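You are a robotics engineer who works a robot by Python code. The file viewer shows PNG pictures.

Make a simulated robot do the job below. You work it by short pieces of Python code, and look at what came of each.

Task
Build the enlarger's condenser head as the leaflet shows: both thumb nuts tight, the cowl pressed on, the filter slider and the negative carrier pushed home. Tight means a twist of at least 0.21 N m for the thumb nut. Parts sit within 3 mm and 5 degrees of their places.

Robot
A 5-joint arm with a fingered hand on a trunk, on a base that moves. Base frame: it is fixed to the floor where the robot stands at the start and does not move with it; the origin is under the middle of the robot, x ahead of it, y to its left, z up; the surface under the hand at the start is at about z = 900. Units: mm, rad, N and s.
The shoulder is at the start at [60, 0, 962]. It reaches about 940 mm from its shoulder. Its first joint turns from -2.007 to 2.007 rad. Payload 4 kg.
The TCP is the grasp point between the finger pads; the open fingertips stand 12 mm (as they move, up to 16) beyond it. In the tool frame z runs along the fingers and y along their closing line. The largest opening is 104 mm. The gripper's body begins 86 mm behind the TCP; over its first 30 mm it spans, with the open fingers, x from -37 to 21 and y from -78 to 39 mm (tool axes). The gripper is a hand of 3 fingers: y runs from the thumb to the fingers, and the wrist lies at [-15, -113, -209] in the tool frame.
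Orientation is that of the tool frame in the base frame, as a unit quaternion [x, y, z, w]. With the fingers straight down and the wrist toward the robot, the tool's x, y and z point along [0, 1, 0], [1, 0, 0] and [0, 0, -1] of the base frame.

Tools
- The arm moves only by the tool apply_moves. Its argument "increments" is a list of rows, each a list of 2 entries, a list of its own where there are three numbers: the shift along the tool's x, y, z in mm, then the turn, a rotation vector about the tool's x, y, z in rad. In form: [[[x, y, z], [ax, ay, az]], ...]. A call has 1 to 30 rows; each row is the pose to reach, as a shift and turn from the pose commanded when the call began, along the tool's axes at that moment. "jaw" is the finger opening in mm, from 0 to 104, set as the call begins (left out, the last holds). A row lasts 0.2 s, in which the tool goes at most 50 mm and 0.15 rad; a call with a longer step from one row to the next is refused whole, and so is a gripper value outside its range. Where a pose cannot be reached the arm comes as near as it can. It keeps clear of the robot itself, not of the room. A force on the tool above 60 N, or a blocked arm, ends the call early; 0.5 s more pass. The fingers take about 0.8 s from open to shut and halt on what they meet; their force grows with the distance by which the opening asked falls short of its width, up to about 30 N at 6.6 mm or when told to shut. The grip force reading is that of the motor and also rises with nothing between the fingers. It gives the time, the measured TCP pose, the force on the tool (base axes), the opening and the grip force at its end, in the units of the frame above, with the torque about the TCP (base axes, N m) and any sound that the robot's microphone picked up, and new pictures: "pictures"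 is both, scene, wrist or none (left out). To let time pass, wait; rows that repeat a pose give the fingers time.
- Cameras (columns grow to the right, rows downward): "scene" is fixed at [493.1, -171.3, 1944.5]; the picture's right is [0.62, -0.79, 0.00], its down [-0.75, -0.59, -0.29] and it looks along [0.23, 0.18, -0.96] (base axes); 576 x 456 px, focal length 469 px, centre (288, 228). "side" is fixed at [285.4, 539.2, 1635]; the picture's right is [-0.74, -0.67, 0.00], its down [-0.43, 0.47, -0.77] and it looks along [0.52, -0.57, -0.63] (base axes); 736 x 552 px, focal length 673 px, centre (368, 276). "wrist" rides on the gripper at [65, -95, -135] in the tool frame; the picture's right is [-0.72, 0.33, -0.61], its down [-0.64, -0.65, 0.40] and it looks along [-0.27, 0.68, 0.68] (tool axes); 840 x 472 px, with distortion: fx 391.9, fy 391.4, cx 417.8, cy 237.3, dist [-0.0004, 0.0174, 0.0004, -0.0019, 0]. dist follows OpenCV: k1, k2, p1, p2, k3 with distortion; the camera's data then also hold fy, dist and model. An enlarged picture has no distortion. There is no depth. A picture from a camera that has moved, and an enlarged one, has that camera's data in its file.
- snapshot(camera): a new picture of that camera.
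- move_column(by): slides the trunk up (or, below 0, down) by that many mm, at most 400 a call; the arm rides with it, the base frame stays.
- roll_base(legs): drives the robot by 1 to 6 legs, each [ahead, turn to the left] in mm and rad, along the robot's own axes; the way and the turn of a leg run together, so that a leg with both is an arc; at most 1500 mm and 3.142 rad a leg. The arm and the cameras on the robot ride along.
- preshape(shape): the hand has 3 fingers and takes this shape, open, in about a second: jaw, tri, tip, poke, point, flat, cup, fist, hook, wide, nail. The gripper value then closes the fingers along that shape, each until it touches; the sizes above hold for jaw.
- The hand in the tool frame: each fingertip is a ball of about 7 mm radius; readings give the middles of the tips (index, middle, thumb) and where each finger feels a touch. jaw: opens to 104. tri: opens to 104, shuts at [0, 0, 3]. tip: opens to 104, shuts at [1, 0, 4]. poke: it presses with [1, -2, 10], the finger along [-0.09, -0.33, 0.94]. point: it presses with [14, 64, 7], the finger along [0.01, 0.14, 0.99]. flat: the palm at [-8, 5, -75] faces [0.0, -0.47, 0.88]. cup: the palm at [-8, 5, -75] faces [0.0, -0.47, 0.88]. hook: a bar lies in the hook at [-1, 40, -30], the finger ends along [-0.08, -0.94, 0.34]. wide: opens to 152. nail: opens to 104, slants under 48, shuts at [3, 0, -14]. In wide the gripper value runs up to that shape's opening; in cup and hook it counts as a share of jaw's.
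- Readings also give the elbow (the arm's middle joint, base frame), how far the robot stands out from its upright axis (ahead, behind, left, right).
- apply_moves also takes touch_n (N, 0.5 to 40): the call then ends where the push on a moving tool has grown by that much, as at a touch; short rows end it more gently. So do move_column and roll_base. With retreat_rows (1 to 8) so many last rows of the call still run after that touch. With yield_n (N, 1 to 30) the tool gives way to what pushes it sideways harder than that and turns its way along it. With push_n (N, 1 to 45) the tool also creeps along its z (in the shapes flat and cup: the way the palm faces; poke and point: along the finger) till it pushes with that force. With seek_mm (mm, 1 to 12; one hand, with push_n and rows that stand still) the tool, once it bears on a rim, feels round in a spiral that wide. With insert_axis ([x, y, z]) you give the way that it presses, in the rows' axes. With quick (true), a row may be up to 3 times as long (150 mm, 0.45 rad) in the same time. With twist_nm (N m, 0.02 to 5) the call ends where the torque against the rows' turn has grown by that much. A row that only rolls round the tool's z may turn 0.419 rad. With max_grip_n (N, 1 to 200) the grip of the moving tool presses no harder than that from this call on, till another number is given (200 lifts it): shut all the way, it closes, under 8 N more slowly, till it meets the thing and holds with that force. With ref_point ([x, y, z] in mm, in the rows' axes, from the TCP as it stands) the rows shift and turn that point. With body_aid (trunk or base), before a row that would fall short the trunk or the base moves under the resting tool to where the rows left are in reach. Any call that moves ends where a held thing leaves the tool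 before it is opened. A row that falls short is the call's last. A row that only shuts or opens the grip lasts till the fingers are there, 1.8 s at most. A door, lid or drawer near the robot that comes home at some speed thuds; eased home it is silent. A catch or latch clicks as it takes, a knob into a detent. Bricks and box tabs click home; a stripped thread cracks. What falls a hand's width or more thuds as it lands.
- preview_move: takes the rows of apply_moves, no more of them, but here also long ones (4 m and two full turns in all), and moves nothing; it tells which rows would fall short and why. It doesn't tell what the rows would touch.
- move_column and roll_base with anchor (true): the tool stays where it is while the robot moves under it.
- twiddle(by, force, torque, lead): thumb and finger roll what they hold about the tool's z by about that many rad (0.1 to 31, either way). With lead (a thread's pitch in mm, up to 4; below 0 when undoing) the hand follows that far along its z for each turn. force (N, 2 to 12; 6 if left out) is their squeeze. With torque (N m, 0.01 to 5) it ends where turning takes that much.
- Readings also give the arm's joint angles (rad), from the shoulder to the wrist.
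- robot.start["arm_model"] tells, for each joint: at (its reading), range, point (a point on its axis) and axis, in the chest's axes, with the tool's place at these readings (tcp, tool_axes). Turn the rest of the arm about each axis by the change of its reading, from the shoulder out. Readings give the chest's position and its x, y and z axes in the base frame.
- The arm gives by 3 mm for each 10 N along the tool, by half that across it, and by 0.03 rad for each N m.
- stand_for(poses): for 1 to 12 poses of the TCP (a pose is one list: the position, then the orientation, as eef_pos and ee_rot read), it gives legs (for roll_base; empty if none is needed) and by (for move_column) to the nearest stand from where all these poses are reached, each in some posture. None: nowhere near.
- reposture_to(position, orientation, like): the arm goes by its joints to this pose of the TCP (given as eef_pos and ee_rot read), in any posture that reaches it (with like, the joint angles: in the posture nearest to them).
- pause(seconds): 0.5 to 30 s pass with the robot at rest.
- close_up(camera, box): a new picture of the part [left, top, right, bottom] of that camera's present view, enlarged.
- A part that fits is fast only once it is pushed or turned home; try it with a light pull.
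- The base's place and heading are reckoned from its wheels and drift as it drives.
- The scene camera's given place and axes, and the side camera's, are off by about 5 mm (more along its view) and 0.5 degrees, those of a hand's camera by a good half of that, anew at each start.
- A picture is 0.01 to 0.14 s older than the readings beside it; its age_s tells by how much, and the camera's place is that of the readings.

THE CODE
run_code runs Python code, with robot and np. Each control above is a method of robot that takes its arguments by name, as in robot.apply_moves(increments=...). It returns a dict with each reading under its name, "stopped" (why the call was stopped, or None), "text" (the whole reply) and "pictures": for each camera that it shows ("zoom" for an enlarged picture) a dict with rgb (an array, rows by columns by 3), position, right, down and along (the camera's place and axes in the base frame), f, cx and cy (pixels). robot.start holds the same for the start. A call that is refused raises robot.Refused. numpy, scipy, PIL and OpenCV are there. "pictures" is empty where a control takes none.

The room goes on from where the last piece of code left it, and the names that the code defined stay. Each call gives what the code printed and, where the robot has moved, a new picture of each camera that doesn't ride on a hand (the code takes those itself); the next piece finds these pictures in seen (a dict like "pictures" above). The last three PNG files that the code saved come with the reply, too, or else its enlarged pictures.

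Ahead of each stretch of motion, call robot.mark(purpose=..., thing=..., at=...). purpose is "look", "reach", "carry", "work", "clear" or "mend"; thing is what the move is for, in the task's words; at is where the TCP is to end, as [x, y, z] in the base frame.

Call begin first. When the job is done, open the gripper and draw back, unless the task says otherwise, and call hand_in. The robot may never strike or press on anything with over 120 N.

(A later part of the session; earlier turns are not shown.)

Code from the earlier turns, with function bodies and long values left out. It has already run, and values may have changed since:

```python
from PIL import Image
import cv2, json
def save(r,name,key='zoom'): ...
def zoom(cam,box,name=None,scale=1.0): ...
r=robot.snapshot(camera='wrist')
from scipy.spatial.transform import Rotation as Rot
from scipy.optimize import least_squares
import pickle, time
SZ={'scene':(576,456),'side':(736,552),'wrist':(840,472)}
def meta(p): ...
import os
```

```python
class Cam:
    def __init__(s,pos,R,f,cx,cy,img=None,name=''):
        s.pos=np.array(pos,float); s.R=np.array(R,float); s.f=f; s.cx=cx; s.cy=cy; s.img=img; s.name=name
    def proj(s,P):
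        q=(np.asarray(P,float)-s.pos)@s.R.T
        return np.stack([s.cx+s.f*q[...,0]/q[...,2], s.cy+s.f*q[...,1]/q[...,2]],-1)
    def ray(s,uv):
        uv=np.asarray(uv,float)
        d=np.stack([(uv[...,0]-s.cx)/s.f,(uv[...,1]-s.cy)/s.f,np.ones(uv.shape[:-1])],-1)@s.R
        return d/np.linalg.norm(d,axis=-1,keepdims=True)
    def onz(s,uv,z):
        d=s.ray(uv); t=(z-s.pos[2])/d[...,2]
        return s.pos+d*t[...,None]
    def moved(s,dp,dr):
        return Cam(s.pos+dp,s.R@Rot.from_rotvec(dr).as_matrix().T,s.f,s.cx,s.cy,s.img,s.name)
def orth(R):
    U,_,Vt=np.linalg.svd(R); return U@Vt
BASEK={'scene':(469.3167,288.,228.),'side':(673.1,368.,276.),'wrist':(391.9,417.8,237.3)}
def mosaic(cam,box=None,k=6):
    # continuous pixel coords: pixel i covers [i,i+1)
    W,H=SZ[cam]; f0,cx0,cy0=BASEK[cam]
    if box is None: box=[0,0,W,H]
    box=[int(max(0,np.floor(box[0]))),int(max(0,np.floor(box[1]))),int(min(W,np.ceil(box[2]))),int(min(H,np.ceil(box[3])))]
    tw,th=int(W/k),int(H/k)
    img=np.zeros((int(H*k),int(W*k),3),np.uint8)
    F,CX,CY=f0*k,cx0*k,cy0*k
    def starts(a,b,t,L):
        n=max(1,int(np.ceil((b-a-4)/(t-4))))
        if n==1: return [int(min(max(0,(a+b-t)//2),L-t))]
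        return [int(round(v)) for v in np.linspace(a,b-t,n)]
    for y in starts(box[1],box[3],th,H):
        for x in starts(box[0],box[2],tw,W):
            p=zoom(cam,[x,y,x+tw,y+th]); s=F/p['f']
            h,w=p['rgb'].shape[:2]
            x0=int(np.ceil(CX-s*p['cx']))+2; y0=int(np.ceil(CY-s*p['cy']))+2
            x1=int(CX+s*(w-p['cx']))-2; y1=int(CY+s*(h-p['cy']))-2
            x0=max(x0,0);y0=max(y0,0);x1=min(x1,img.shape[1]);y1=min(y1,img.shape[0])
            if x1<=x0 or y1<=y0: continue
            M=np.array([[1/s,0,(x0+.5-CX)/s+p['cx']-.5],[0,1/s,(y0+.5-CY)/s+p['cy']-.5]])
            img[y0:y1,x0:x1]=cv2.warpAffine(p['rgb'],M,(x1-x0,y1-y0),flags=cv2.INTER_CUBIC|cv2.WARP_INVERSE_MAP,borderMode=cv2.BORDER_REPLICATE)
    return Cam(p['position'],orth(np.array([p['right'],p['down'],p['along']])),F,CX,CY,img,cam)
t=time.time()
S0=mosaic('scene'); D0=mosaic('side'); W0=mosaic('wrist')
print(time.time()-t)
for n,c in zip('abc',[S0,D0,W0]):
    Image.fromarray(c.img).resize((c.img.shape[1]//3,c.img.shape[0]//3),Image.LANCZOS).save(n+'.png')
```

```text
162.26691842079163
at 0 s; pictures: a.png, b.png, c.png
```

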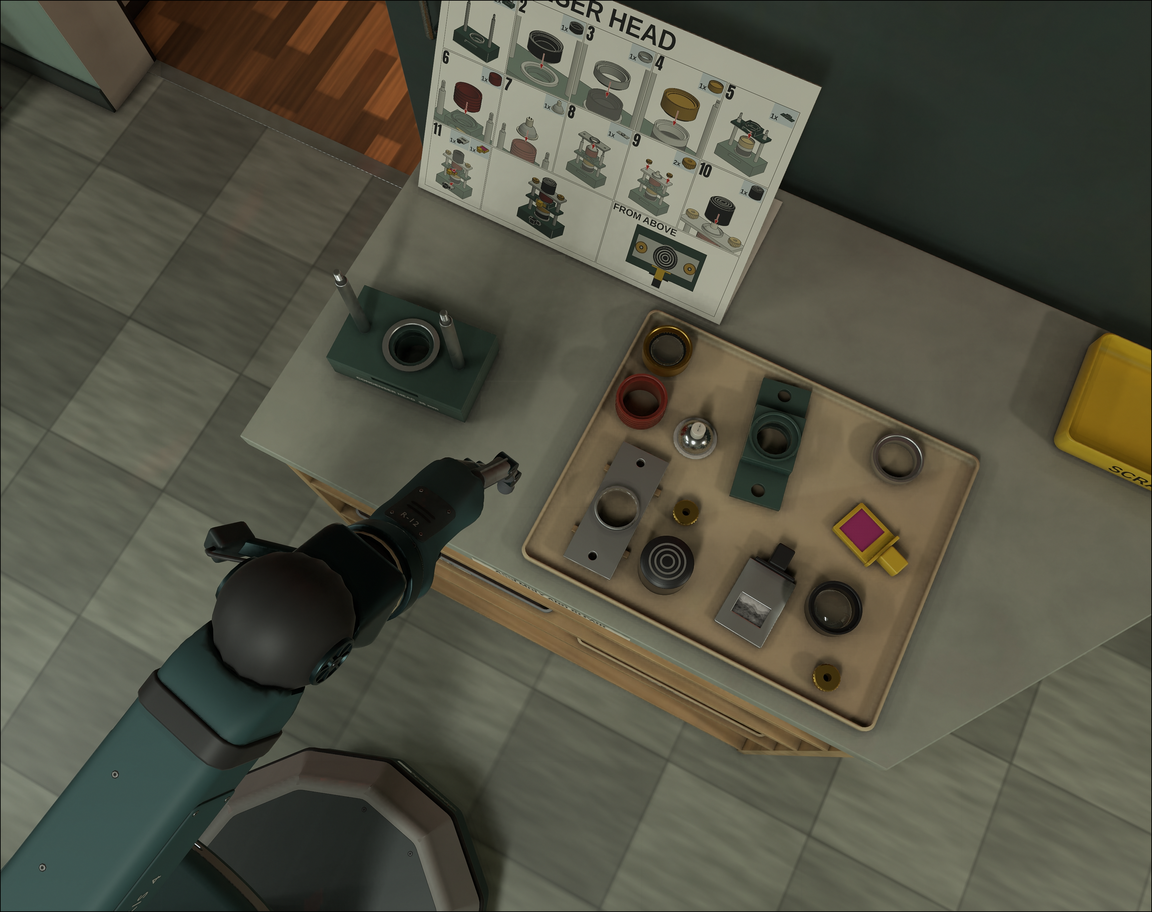

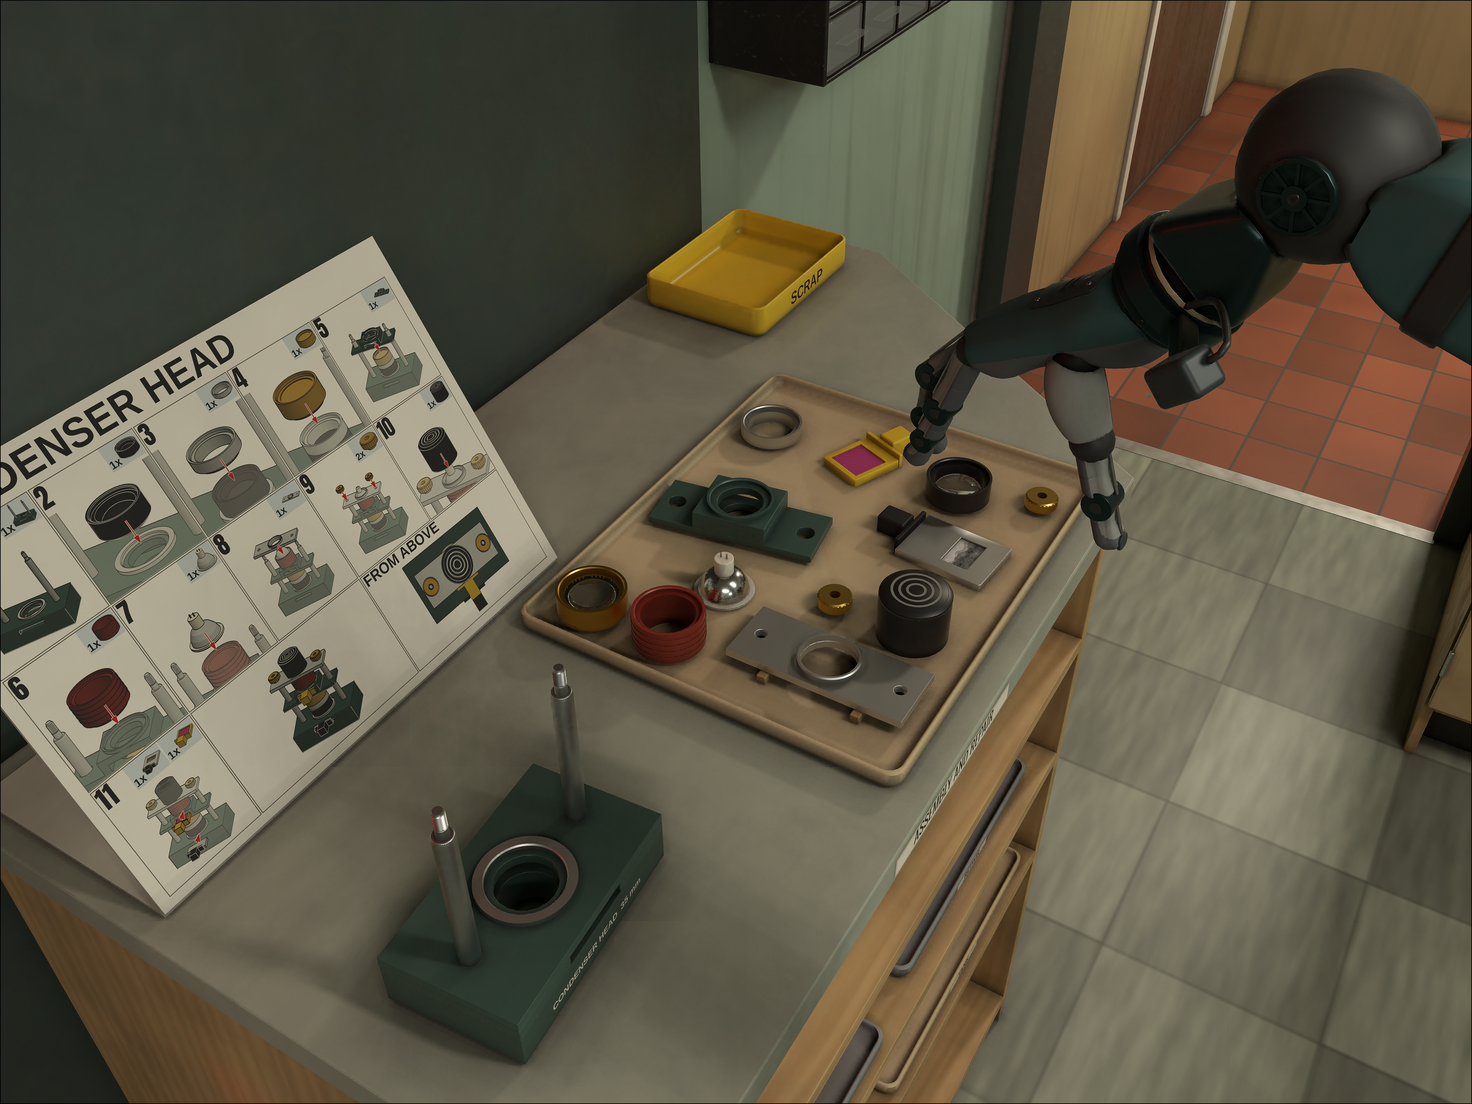

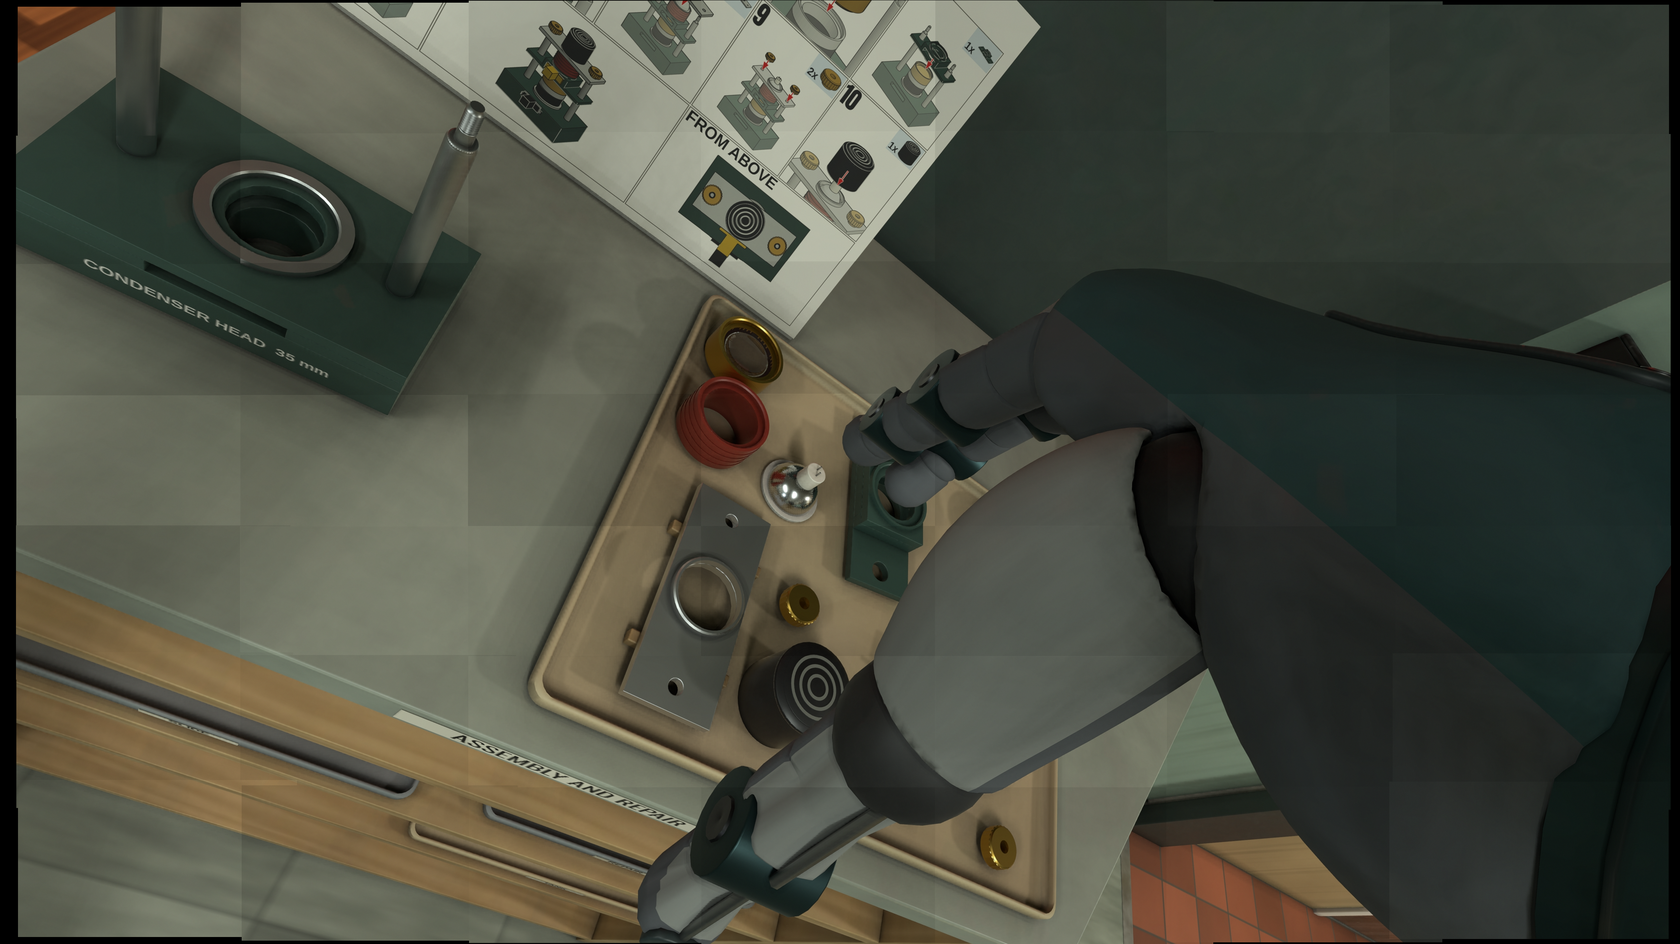

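```python
obs={
'BL':{'S':(366,286),'D':(379,961)},
'FL':{'S':(327.5,356),'D':(519,1027)},
'FR':{'S':(460,408),'D':(661,814),'W':(391,378)},
'BR':{'S':(495,335),'D':(533,764),'W':(481,254)},
'pL':{'S':(337,273),'D':(437,811)},
'pR':{'S':(443,314),'D':(558,668),'W':(477,106)},
'lBR':{'S':(720,323),'D':(556,557),'W':(794,337)},
'lTR':{'S':(821,88),'D':(372,237),'W':(1040,25)},
'lBL':{'S':(420,187),'D':(165,914)},
't1':{'S':(640,463),'D':(761,633),'W':(732,520)},
't2':{'S':(592,555),'D':(900,690),'W':(676,686)},
'g1':{'S':(784,396),'D':(678,500)},
'g2':{'S':(758,490),'D':(806,533),'W':(880,571)},
'n1':{'S':(686,510),'D':(835,594),'W':(803,603)},
'n2':{'S':(827,677),'D':(1042,495),'W':(1004,846)},
'cowl':{'S':(667,561),'D':(916,588),'W':(818,686)},
}
obs={k:{c:np.array(u)*3.+1.0 for c,u in v.items()} for k,v in obs.items()}
def tri(lst):
    A=np.zeros((3,3));b=np.zeros(3)
    for c,uv in lst:
        d=c.ray(uv); M=np.eye(3)-np.outer(d,d); A+=M; b+=M@c.pos
    return np.linalg.solve(A,b)
C0={'S':S0,'D':D0,'W':W0}
def BA(obs,sig=2.0):
    names=list(obs); P=np.array([tri([(C0[c],u) for c,u in obs[n].items()]) for n in names])
    def cams(x): return {c:C0[c].moved(x[6*i:6*i+3],x[6*i+3:6*i+6]) for i,c in enumerate('SDW')}
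    def res(x):
        cs=cams(x); Q=x[18:].reshape(-1,3); r=[]
        for n,q in zip(names,Q):
            for c,u in obs[n].items(): r+=list((cs[c].proj(q)-u)/sig)
        for i,(sp,sr) in enumerate([(4,.006),(4,.006),(2.2,.0035)]):
            r+=list(x[6*i:6*i+3]/sp)+list(x[6*i+3:6*i+6]/sr)
        return np.array(r)
    s=least_squares(res,np.r_[np.zeros(18),P.ravel()],loss='soft_l1',x_scale=np.r_[np.tile([1,1,1,.001,.001,.001],3),np.ones(P.size)])
    cs=cams(s.x); Q=dict(zip(names,s.x[18:].reshape(-1,3)))
    return cs,Q,s.x[:18]
CC,Q,dx=BA(obs)
print(dx.reshape(3,6)*[1,1,1,57.3,57.3,57.3])
for n,q in Q.items(): print(n,q,{c:(CC[c].proj(q)-u).round(1).tolist() for c,u in obs[n].items()})
def ortho(cam,z,xr,yr,res=0.5):
    # top view: up=+x, right=-y
    xs=np.arange(xr[1],xr[0],-res); ys=np.arange(yr[1],yr[0],-res)
    Y,X=np.meshgrid(ys,xs); uv=cam.proj(np.stack([X,Y,np.full_like(X,z)],-1))-0.5
    return cv2.remap(cam.img,uv[...,0].astype('f4'),uv[...,1].astype('f4'),cv2.INTER_LINEAR)
def grid(im,xr,yr,res,step=50,col=(0,255,255)):
    im=im.copy(); o=im.copy()
    for x in np.arange(np.ceil(xr[0]/step)*step,xr[1],step):
        v=int(round((xr[1]-x)/res)); cv2.line(o,(0,v),(im.shape[1],v),col,1)
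    for y in np.arange(np.ceil(yr[0]/step)*step,yr[1],step):
        u=int(round((yr[1]-y)/res)); cv2.line(o,(u,0),(u,im.shape[0]),col,1)
    im=cv2.addWeighted(im,.7,o,.3,0)
    for x in np.arange(np.ceil(xr[0]/step)*step,xr[1],step):
        cv2.putText(im,'%d'%x,(2,int((xr[1]-x)/res)-2),0,.45,col,1)
    for y in np.arange(np.ceil(yr[0]/step)*step,yr[1],step):
        cv2.putText(im,'%d'%y,(int((yr[1]-y)/res)+2,12),0,.45,col,1)
    return im
Image.fromarray(grid(ortho(CC['S'],900,(350,1150),(-650,600),1),(350,1150),(-650,600),1)).save('a.png')
Image.fromarray(grid(ortho(CC['S'],0,(-300,1500),(-1000,1500),2),(-300,1500),(-1000,1500),2,200)).save('b.png')
```

```text
[[ 5.27 -0.1  -1.23 -0.07 -0.04 -0.16]
 [-2.37 -1.21  3.21  0.32 -0.3  -0.26]
 [-0.35  0.39 -0.41 -0.19  0.01  0.04]]
BL [752.47 338.51 947.17] {'S': [-0.1, 1.0], 'D': [-0.4, -0.2]}
FL [657.28 312.27 948.16] {'S': [-0.4, 5.2], 'D': [-0.9, -0.4]}
FR [700.92 152.15 950.57] {'S': [-4.1, 5.8], 'D': [0.5, 9.1], 'W': [26.5, -2.2]}
BR [798.18 176.63 950.21] {'S': [5.7, 0.5], 'D': [0.1, -0.8], 'W': [-1.7, -0.3]}
pL [ 711.21  302.25 1083.69] {'S': [0.2, -1.7], 'D': [0.6, 0.3]}
pR [ 743.14  187.42 1084.58] {'S': [0.6, -3.2], 'D': [0.1, -2.3], 'W': [-1.7, 1.0]}
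lBR [987.4  -11.3  911.71] {'S': [0.7, 0.8], 'D': [0.1, -0.5], 'W': [-0.9, -0.6]}
lTR [1130.67   17.21 1170.62] {'S': [-0.9, 0.8], 'D': [-1.3, -0.9], 'W': [0.3, 0.8]}
lBL [909.63 398.19 909.67] {'S': [0.2, -4.5], 'D': [0.9, 0.5]}
t1 [784.   -42.39 927.15] {'S': [0.6, -1.6], 'D': [0.6, -0.5], 'W': [-0.9, 0.3]}
t2 [667.07 -64.45 926.3 ] {'S': [0.9, -0.4], 'D': [0.0, -1.0], 'W': [-1.2, 0.3]}
g1 [ 952.   -124.75  925.07] {'S': [0.2, -1.2], 'D': [0.8, 0.4]}
g2 [ 841.   -165.53  922.4 ] {'S': [-0.5, 0.4], 'D': [-1.1, -0.3], 'W': [0.2, 0.7]}
n1 [ 770.09 -116.34  926.  ] {'S': [-0.7, 4.2], 'D': [-0.4, 1.7], 'W': [2.2, -1.2]}
n2 [ 716.81 -339.99  925.73] {'S': [0.0, -0.2], 'D': [0.0, 0.2], 'W': [0.1, 0.1]}
cowl [ 705.85 -133.84  957.76] {'S': [-0.5, -1.4], 'D': [0.1, 1.9], 'W': [1.7, 0.3]}
at 0 s; pictures: a.png, b.png
```

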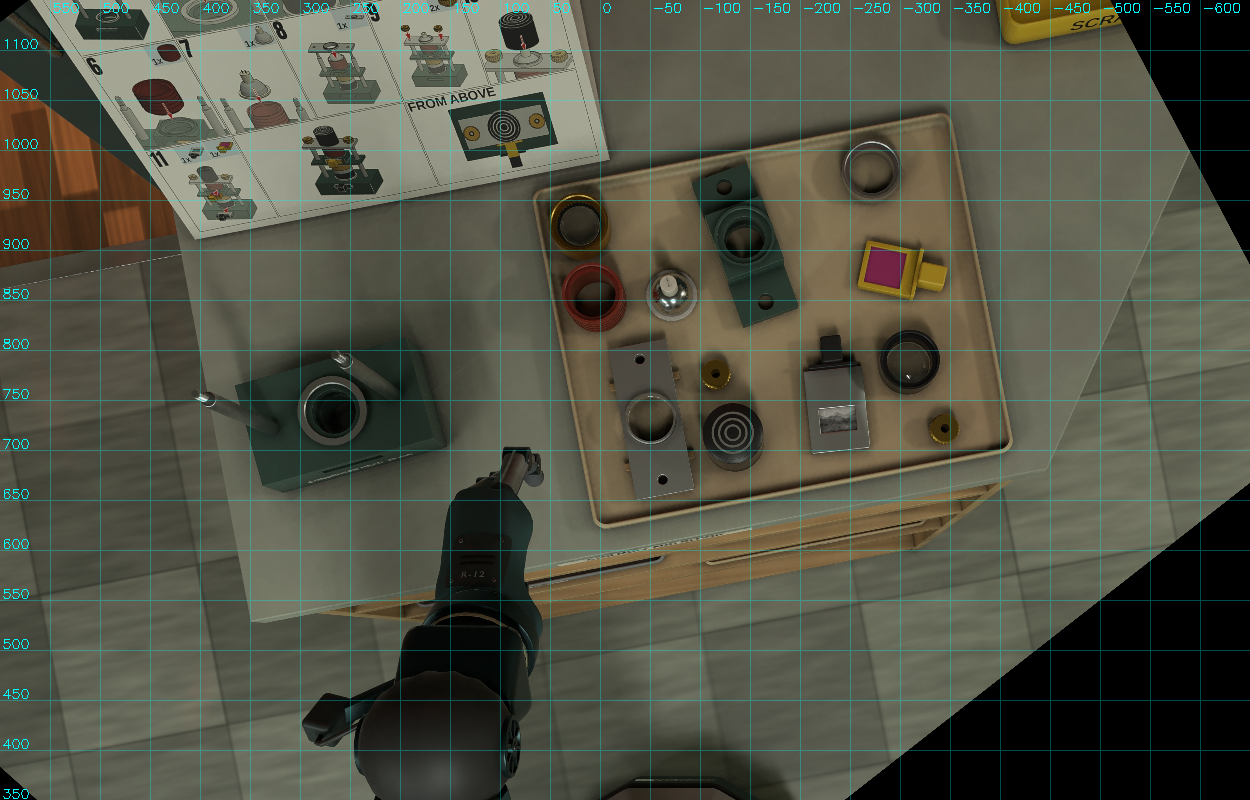

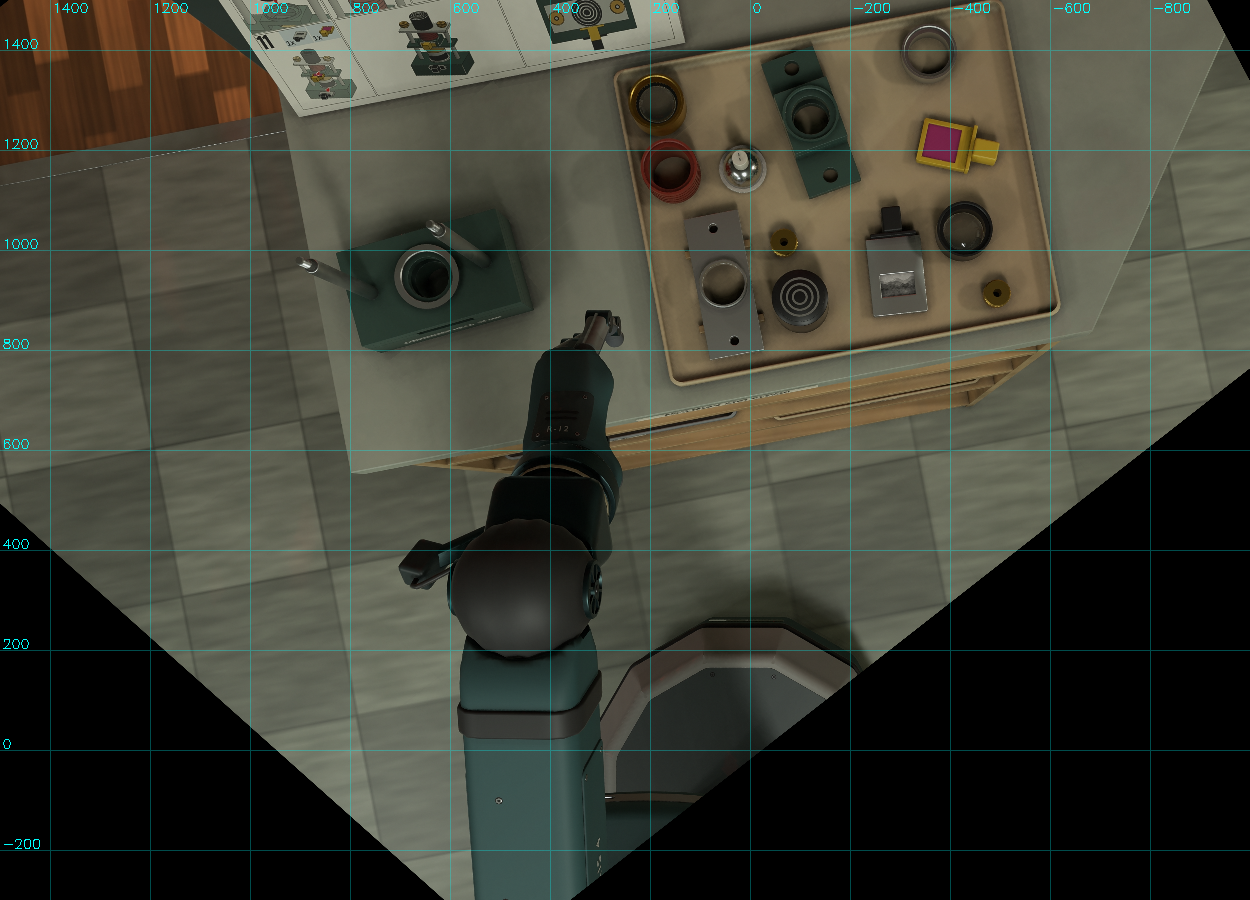

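```python
from scipy.ndimage import map_coordinates, gaussian_filter1d
def circ(c,r,n=72,a0=0,a1=2*np.pi,R=None):
    t=np.linspace(a0,a1,n); P=np.stack([r*np.cos(t),r*np.sin(t),0*t],-1)
    if R is not None: P=P@R.T
    return np.asarray(c,float)+P
def near(cam,c,r,n=36,half=1.35):
    a=np.arctan2(cam.pos[1]-c[1],cam.pos[0]-c[0]); return circ(c,r,n,a-half,a+half)
def far(cam,c,r,n=36,half=1.35):
    a=np.arctan2(cam.pos[1]-c[1],cam.pos[0]-c[0])+np.pi; return circ(c,r,n,a-half,a+half)
def seg(a,b,n=24,m=0.06):
    t=np.linspace(m,1-m,n)[:,None]; return np.asarray(a,float)*(1-t)+np.asarray(b,float)*t
def sil(cam,c,r,z0,z1,n=14):
    d=np.hypot(cam.pos[0]-c[0],cam.pos[1]-c[1]); a=np.arctan2(cam.pos[1]-c[1],cam.pos[0]-c[0]); h=np.arccos(min(1,r/d))
    return [seg([c[0]+r*np.cos(a+s*h),c[1]+r*np.sin(a+s*h),z0],[c[0]+r*np.cos(a+s*h),c[1]+r*np.sin(a+s*h),z1],n) for s in (1,-1)]
def find_edges(cam,P,w):
    uv=cam.proj(P); tg=np.gradient(uv,axis=0); tg/=np.linalg.norm(tg,axis=1,keepdims=True)+1e-9
    nr=np.stack([-tg[:,1],tg[:,0]],1); s=np.arange(-w-3,w+3.01,.5)
    prof=0
    for o in (-1.5,0,1.5):
        pts=uv[:,None]+nr[:,None]*s[None,:,None]+tg[:,None]*o-0.5
        prof=prof+cv2.remap(cam.img,pts[...,0].astype('f4'),pts[...,1].astype('f4'),cv2.INTER_LINEAR).astype(float)/3
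    g=np.linalg.norm(gaussian_filter1d(prof,1.6,axis=1,order=1),axis=2)
    gw=g*np.exp(-.5*(s/(0.8*w))**2); gw[:,:6]=0; gw[:,-6:]=0
    loc=(g>=np.roll(g,1,1))&(g>=np.roll(g,-1,1)); gw=gw*loc
    i=gw.argmax(1); ar=np.arange(len(i)); i=np.clip(i,1,len(s)-2)
    a,b,c=g[ar,i-1],g[ar,i],g[ar,i+1]; d=np.clip(.5*(a-c)/(a-2*b+c-1e-9),-1,1)
    ok=(gw.max(1)>0.45)&(prof.sum(2).min(1)>0)
    return uv+nr*(s[i]+.5*d)[:,None],nr,ok*np.clip(b/2.0,0.3,1)
def efit(model,x0,ws=(8,5,3,2.5),prior=None,xs=None,verbose=True):
    # model(x)-> list of (cam, pts)
    x=np.array(x0,float)
    for w in ws:
        E=[find_edges(c,P,w) for c,P in model(x)]
        def res(x):
            r=[((c.proj(P)-e)*n).sum(1)*k for (c,P),(e,n,k) in zip(model(x),E)]
            if prior is not None: r.append(np.atleast_1d(prior(x)))
            else: r.append((x-np.array(x0))*0.01)
            return np.concatenate(r)
        s=least_squares(res,x,loss='cauchy' if w<6 else 'soft_l1',f_scale=max(.7,w/4),x_scale=xs if xs is not None else 1.0); x=s.x
    if verbose: print('  med res %.2f px'%np.median(np.abs(s.fun[s.fun!=0])), 'n',(s.fun!=0).sum())
    return x
def view(cam,center,half_mm,curves=(),size=520,gain=1.5):
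    uv=cam.proj(center); h=half_mm*cam.f/np.dot(np.asarray(center)-cam.pos,cam.R[2]); s=size/(2*h)
    M=np.array([[1/s,0,uv[0]-h+.5/s-.5],[0,1/s,uv[1]-h+.5/s-.5]])
    im=cv2.warpAffine(cam.img,M,(size,size),flags=cv2.INTER_CUBIC|cv2.WARP_INVERSE_MAP)
    im=(255*(im/255.)**(1/gain)).astype(np.uint8)
    for P in curves:
        q=(cam.proj(P)-(uv-h))*s-.5
        for a in q.reshape(-1,2): cv2.circle(im,(int(round(a[0]*16)),int(round(a[1]*16))),14,(0,255,255),-1,cv2.LINE_AA,4)
    return im
def sheet(ims,name,cols=3):
    ims=list(ims)
    while len(ims)%cols: ims.append(np.zeros_like(ims[0]))
    Image.fromarray(np.vstack([np.hstack(ims[i:i+cols]) for i in range(0,len(ims),cols)])).save(name)
def show(model,x,center,half,cams,size=520):
    m=model(x); return [view(c,center,half,[P for cc,P in m if cc.name==c.name and np.allclose(cc.pos,c.pos)],size) for c in cams]
S,D,W=CC['S'],CC['D'],CC['W']
rough={'black':((834,607),(959,478),None),'spacer':((897,456),(772,423),None),'brass':((667,348),(591,591),(746,349)),'red':((641,398),(668,611),(730,414)),'ring':((411,345),(525,879),(274,216)),'collar':((617,506),(828,657),(707,596)),'gcol':((773,435),(741,496),None)}
RP={}
for k,(a,b,c) in rough.items():
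    RP[k]=tri([(S,np.array(a)*3+1.),(D,np.array(b)*3+1.)]); print(k,RP[k])
sheet([view(c,RP[k],42) for k in ['black','spacer'] for c in (S,D)],'a.png',2)
sheet([view(c,RP[k],42) for k in ['brass','red'] for c in (S,D,W)],'b.png')
sheet([view(c,RP[k],42) for k in ['ring','gcol'] for c in (S,D,W)],'c.png')
```

```text
black [ 780.83 -304.18  933.1 ]
spacer [ 967.96 -267.34  927.61]
brass [912.99  15.89 933.88]
red [841.18   0.75 944.7 ]
ring [727.26 244.9  954.35]
collar [726.57 -52.91 930.33]
gcol [ 894.82 -142.79  948.07]
at 0 s; pictures: a.png, b.png, c.png
```

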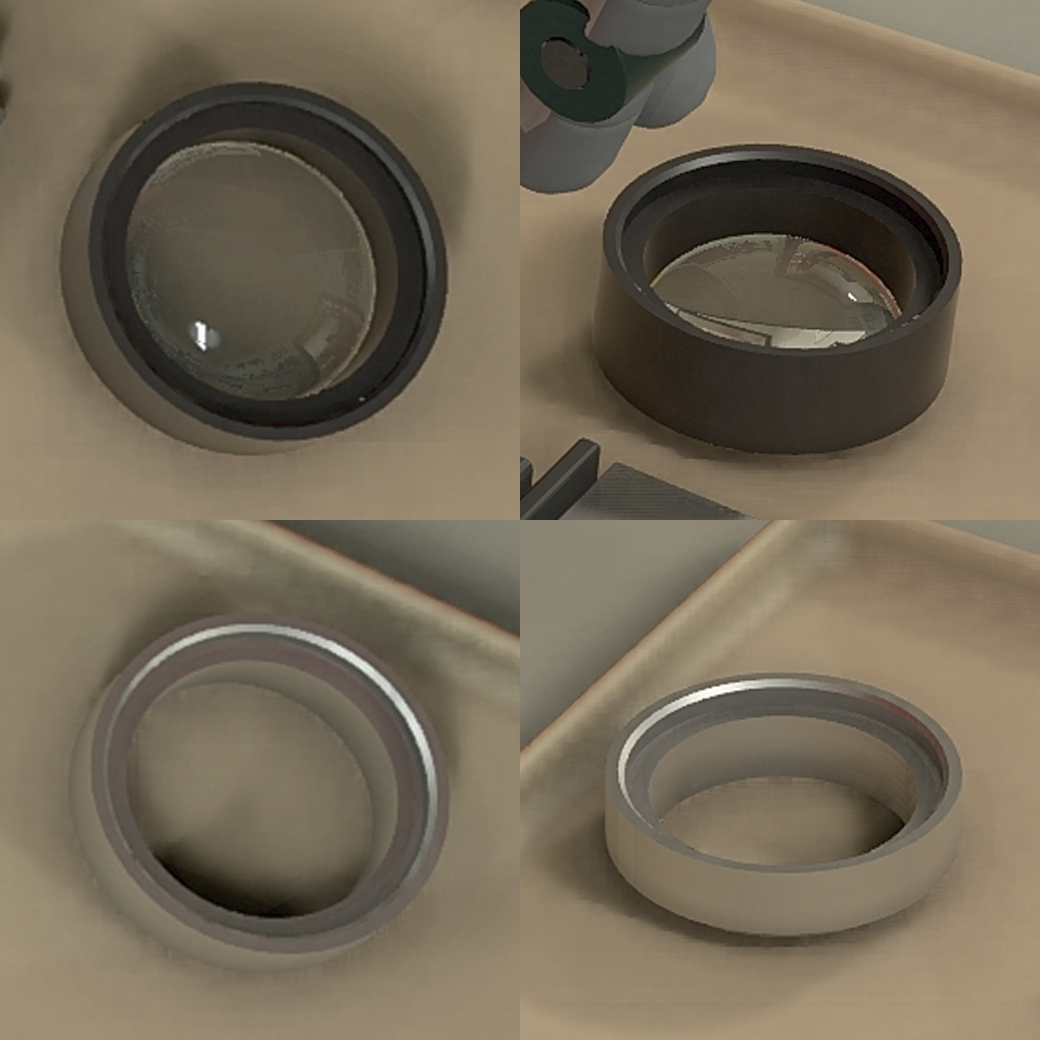

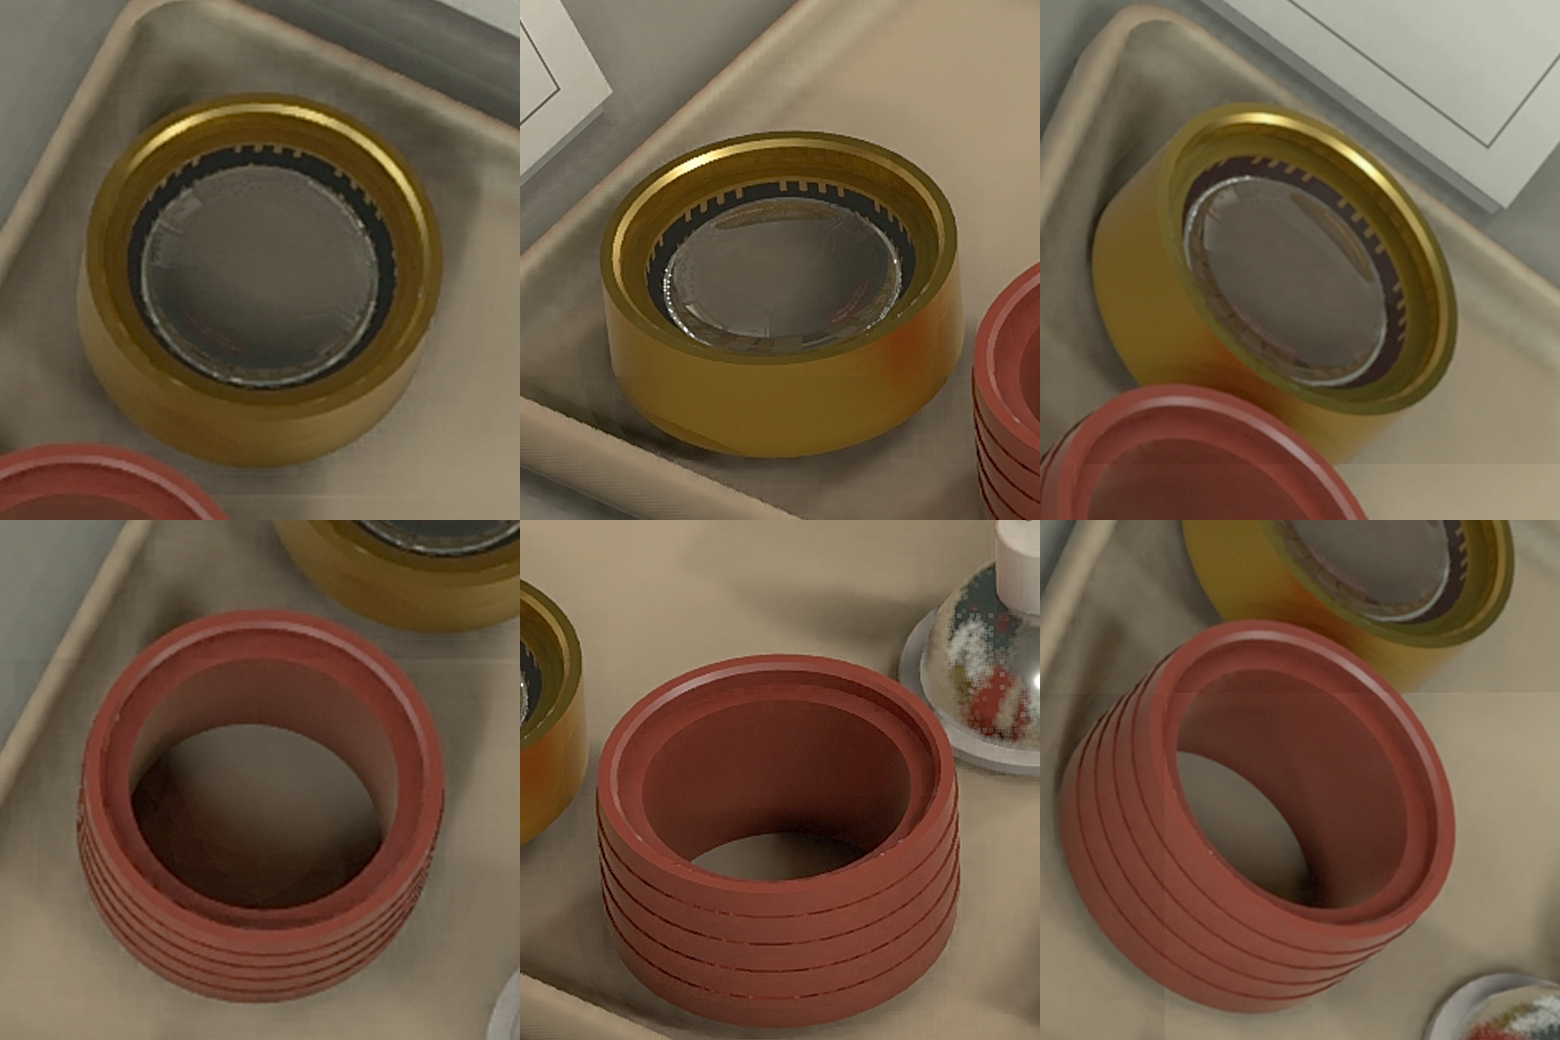

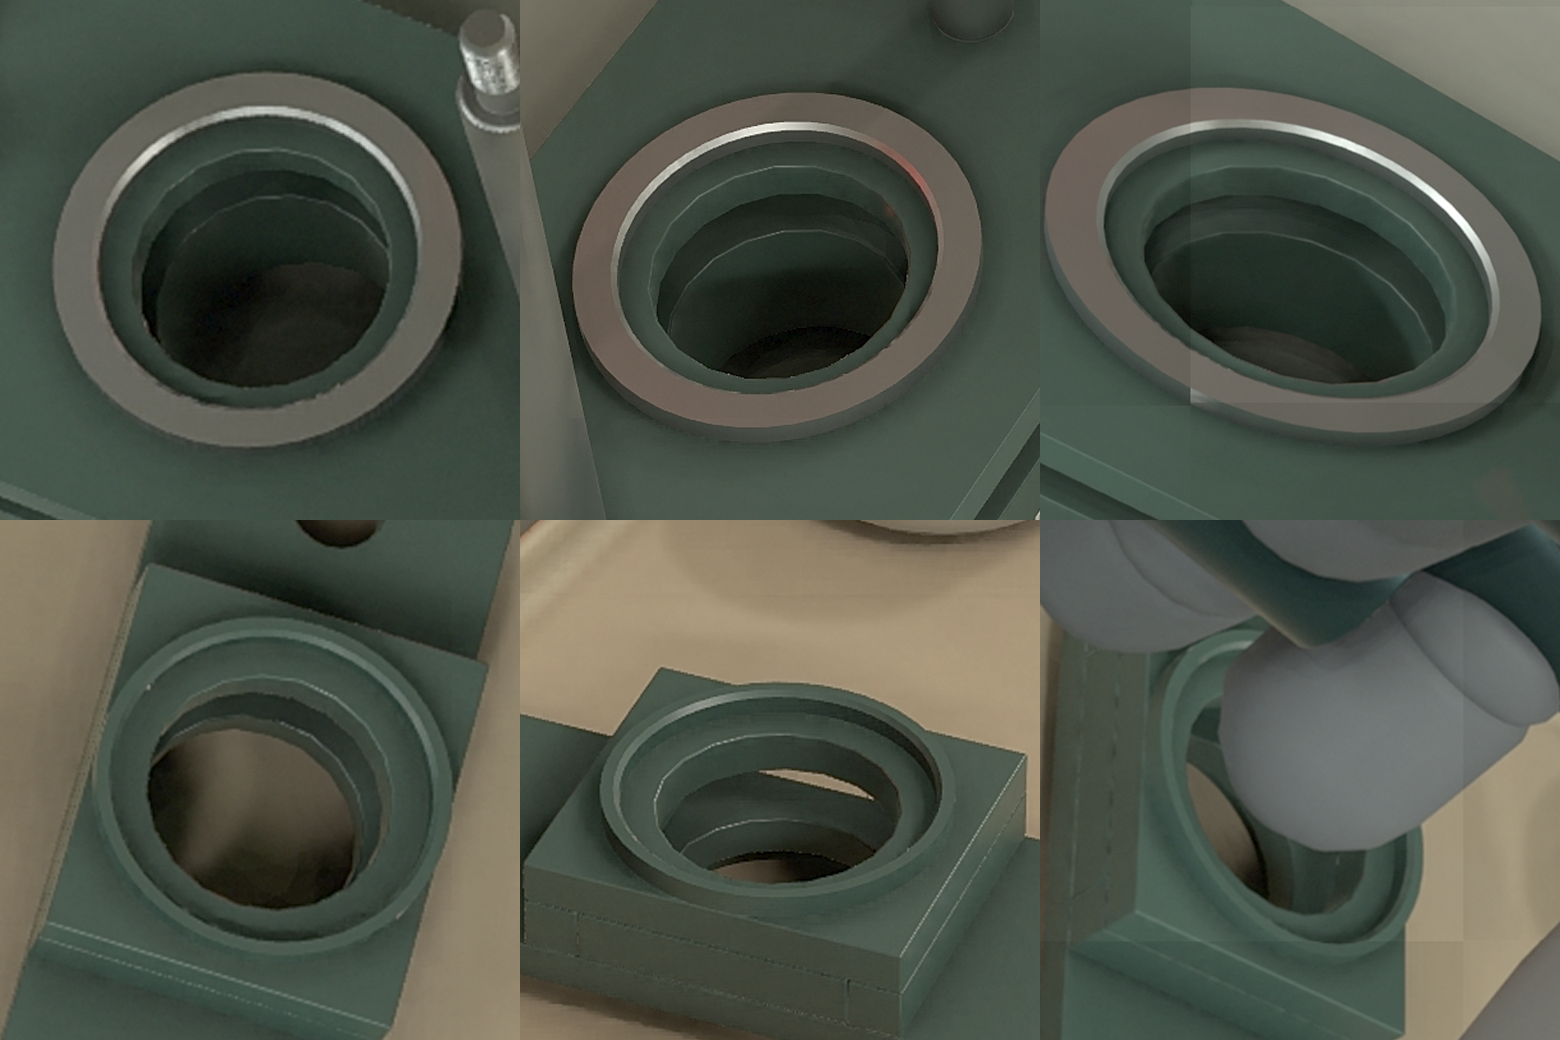

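```python
def Rz(a): return Rot.from_rotvec([0,0,a]).as_matrix()
def m_cyl(cams):
    def m(x):  # cx,cy,ztop,r,h
        c=x[:3]; o=[]
        for cam in cams:
            o.append((cam,far(cam,c,x[3],40,1.6))); o.append((cam,near(cam,c-[0,0,x[4]],x[3],30,1.2)))
        return o
    return m
def rect(c,yaw,lx,ly,z,n=24):
    R=Rz(yaw); K=[np.array([c[0],c[1],z])+R@np.array([a*lx/2,b*ly/2,0]) for a,b in [(1,1),(-1,1),(-1,-1),(1,-1)]]
    return [seg(K[i],K[(i+1)%4],n) for i in range(4)]
def m_base(cams):
    def m(x): # cx,cy,ztop,yaw,lx,ly,ring r,ring h,post half,post r,tip z,tip r,shoulder z
        c=x[:3];R=Rz(x[3]);o=[]
        for cam in cams:
            for i,s in enumerate(rect(c,x[3],x[4],x[5],x[2],40)):
                if cam.name=='wrist' and i==0: continue
                o.append((cam,s))
            o.append((cam,far(cam,c+[0,0,x[7]],x[6],50,1.6)))
            for sg in (1,-1):
                p=c+R@[0,sg*x[8],0]
                if cam.name=='wrist' and sg==1: continue
                for s in sil(cam,p,x[9],x[2]+8,x[12]-8,20): o.append((cam,s))
                o.append((cam,circ([p[0],p[1],x[10]],x[11],16)))
                o.append((cam,near(cam,[p[0],p[1],x[12]],x[9]-.8,12,1.6)))
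        return o
    return m
def m_top(cams):
    def m(x): # cx,cy,ztop,yaw,len,wid,hole half,hole r
        c=x[:3];R=Rz(x[3]);o=[]
        for cam in cams:
            for s in rect(c,x[3],x[4],x[5],x[2],30): o.append((cam,s))
            for sg in (1,-1): o.append((cam,circ(c+R@[sg*x[6],0,0],x[7],20)))
        return o
    return m
X={}
X['black']=efit(m_cyl([S,D]),[780.8,-304.2,933.3,29,22])
X['spacer']=efit(m_cyl([S,D]),[968,-267.3,927.6,29,14])
X['brass']=efit(m_cyl([S,D,W]),[913,15.9,934.5,29,22])
X['red']=efit(m_cyl([S,D,W]),[841.2,.75,944.7,29,32])
X['base']=efit(m_base([S,D,W]),[727.2,244.9,950,np.radians(15.6),98,168,33,3,59.5,7.5,1084,3.2,1064],xs=[1,1,1,.01]+[1]*9)
X['top']=efit(m_top([S,D,W]),[725.6,-53.4,926.7,np.radians(10.7),154,56,59.5,4.5],xs=[1,1,1,.01]+[1]*4)
X['green']=efit(m_top([S,D]),[896.5,-145.1,923.7,np.radians(20.2),156,56,59.5,8],xs=[1,1,1,.01]+[1]*4)
for k,v in X.items(): print(k,v)
sheet(show(m_base([S,D,W]),X['base'],[727,245,990],120,[S,D,W],640),'a.png')
sheet(show(m_top([S,D,W]),X['top'],X['top'][:3],90,[S,D,W])+show(m_top([S,D]),X['green'],X['green'][:3],90,[S,D,W]),'b.png')
sheet(sum([show(m_cyl([S,D]),X[k],X[k][:3],42,[S,D],400) for k in ['black','spacer','brass','red']],[]),'c.png',4)
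```

```text
med res 0.31 px n 143
  med res 0.44 px n 136
  med res 0.71 px n 195
  med res 0.69 px n 207
  med res 0.58 px n 877
  med res 0.40 px n 472
  med res 0.43 px n 312
black [ 781.48 -305.23  934.86   28.6    23.6 ]
spacer [ 967.74 -267.9   929.51   26.44   18.18]
brass [913.84  13.68 935.02  27.77  25.08]
red [842.38   0.22 945.69  28.6   33.18]
base [ 727.34  244.93  951.49    0.27   98.54  168.9    32.9     4.03   59.9     6.92 1083.95    3.53 1063.7 ]
top [725.85 -53.75 925.87   0.18 154.21  57.08  59.79   5.01]
green [ 897.31 -144.76  923.02    0.34  153.98   58.06   59.8     7.87]
at 0 s; pictures: a.png, b.png, c.png
```

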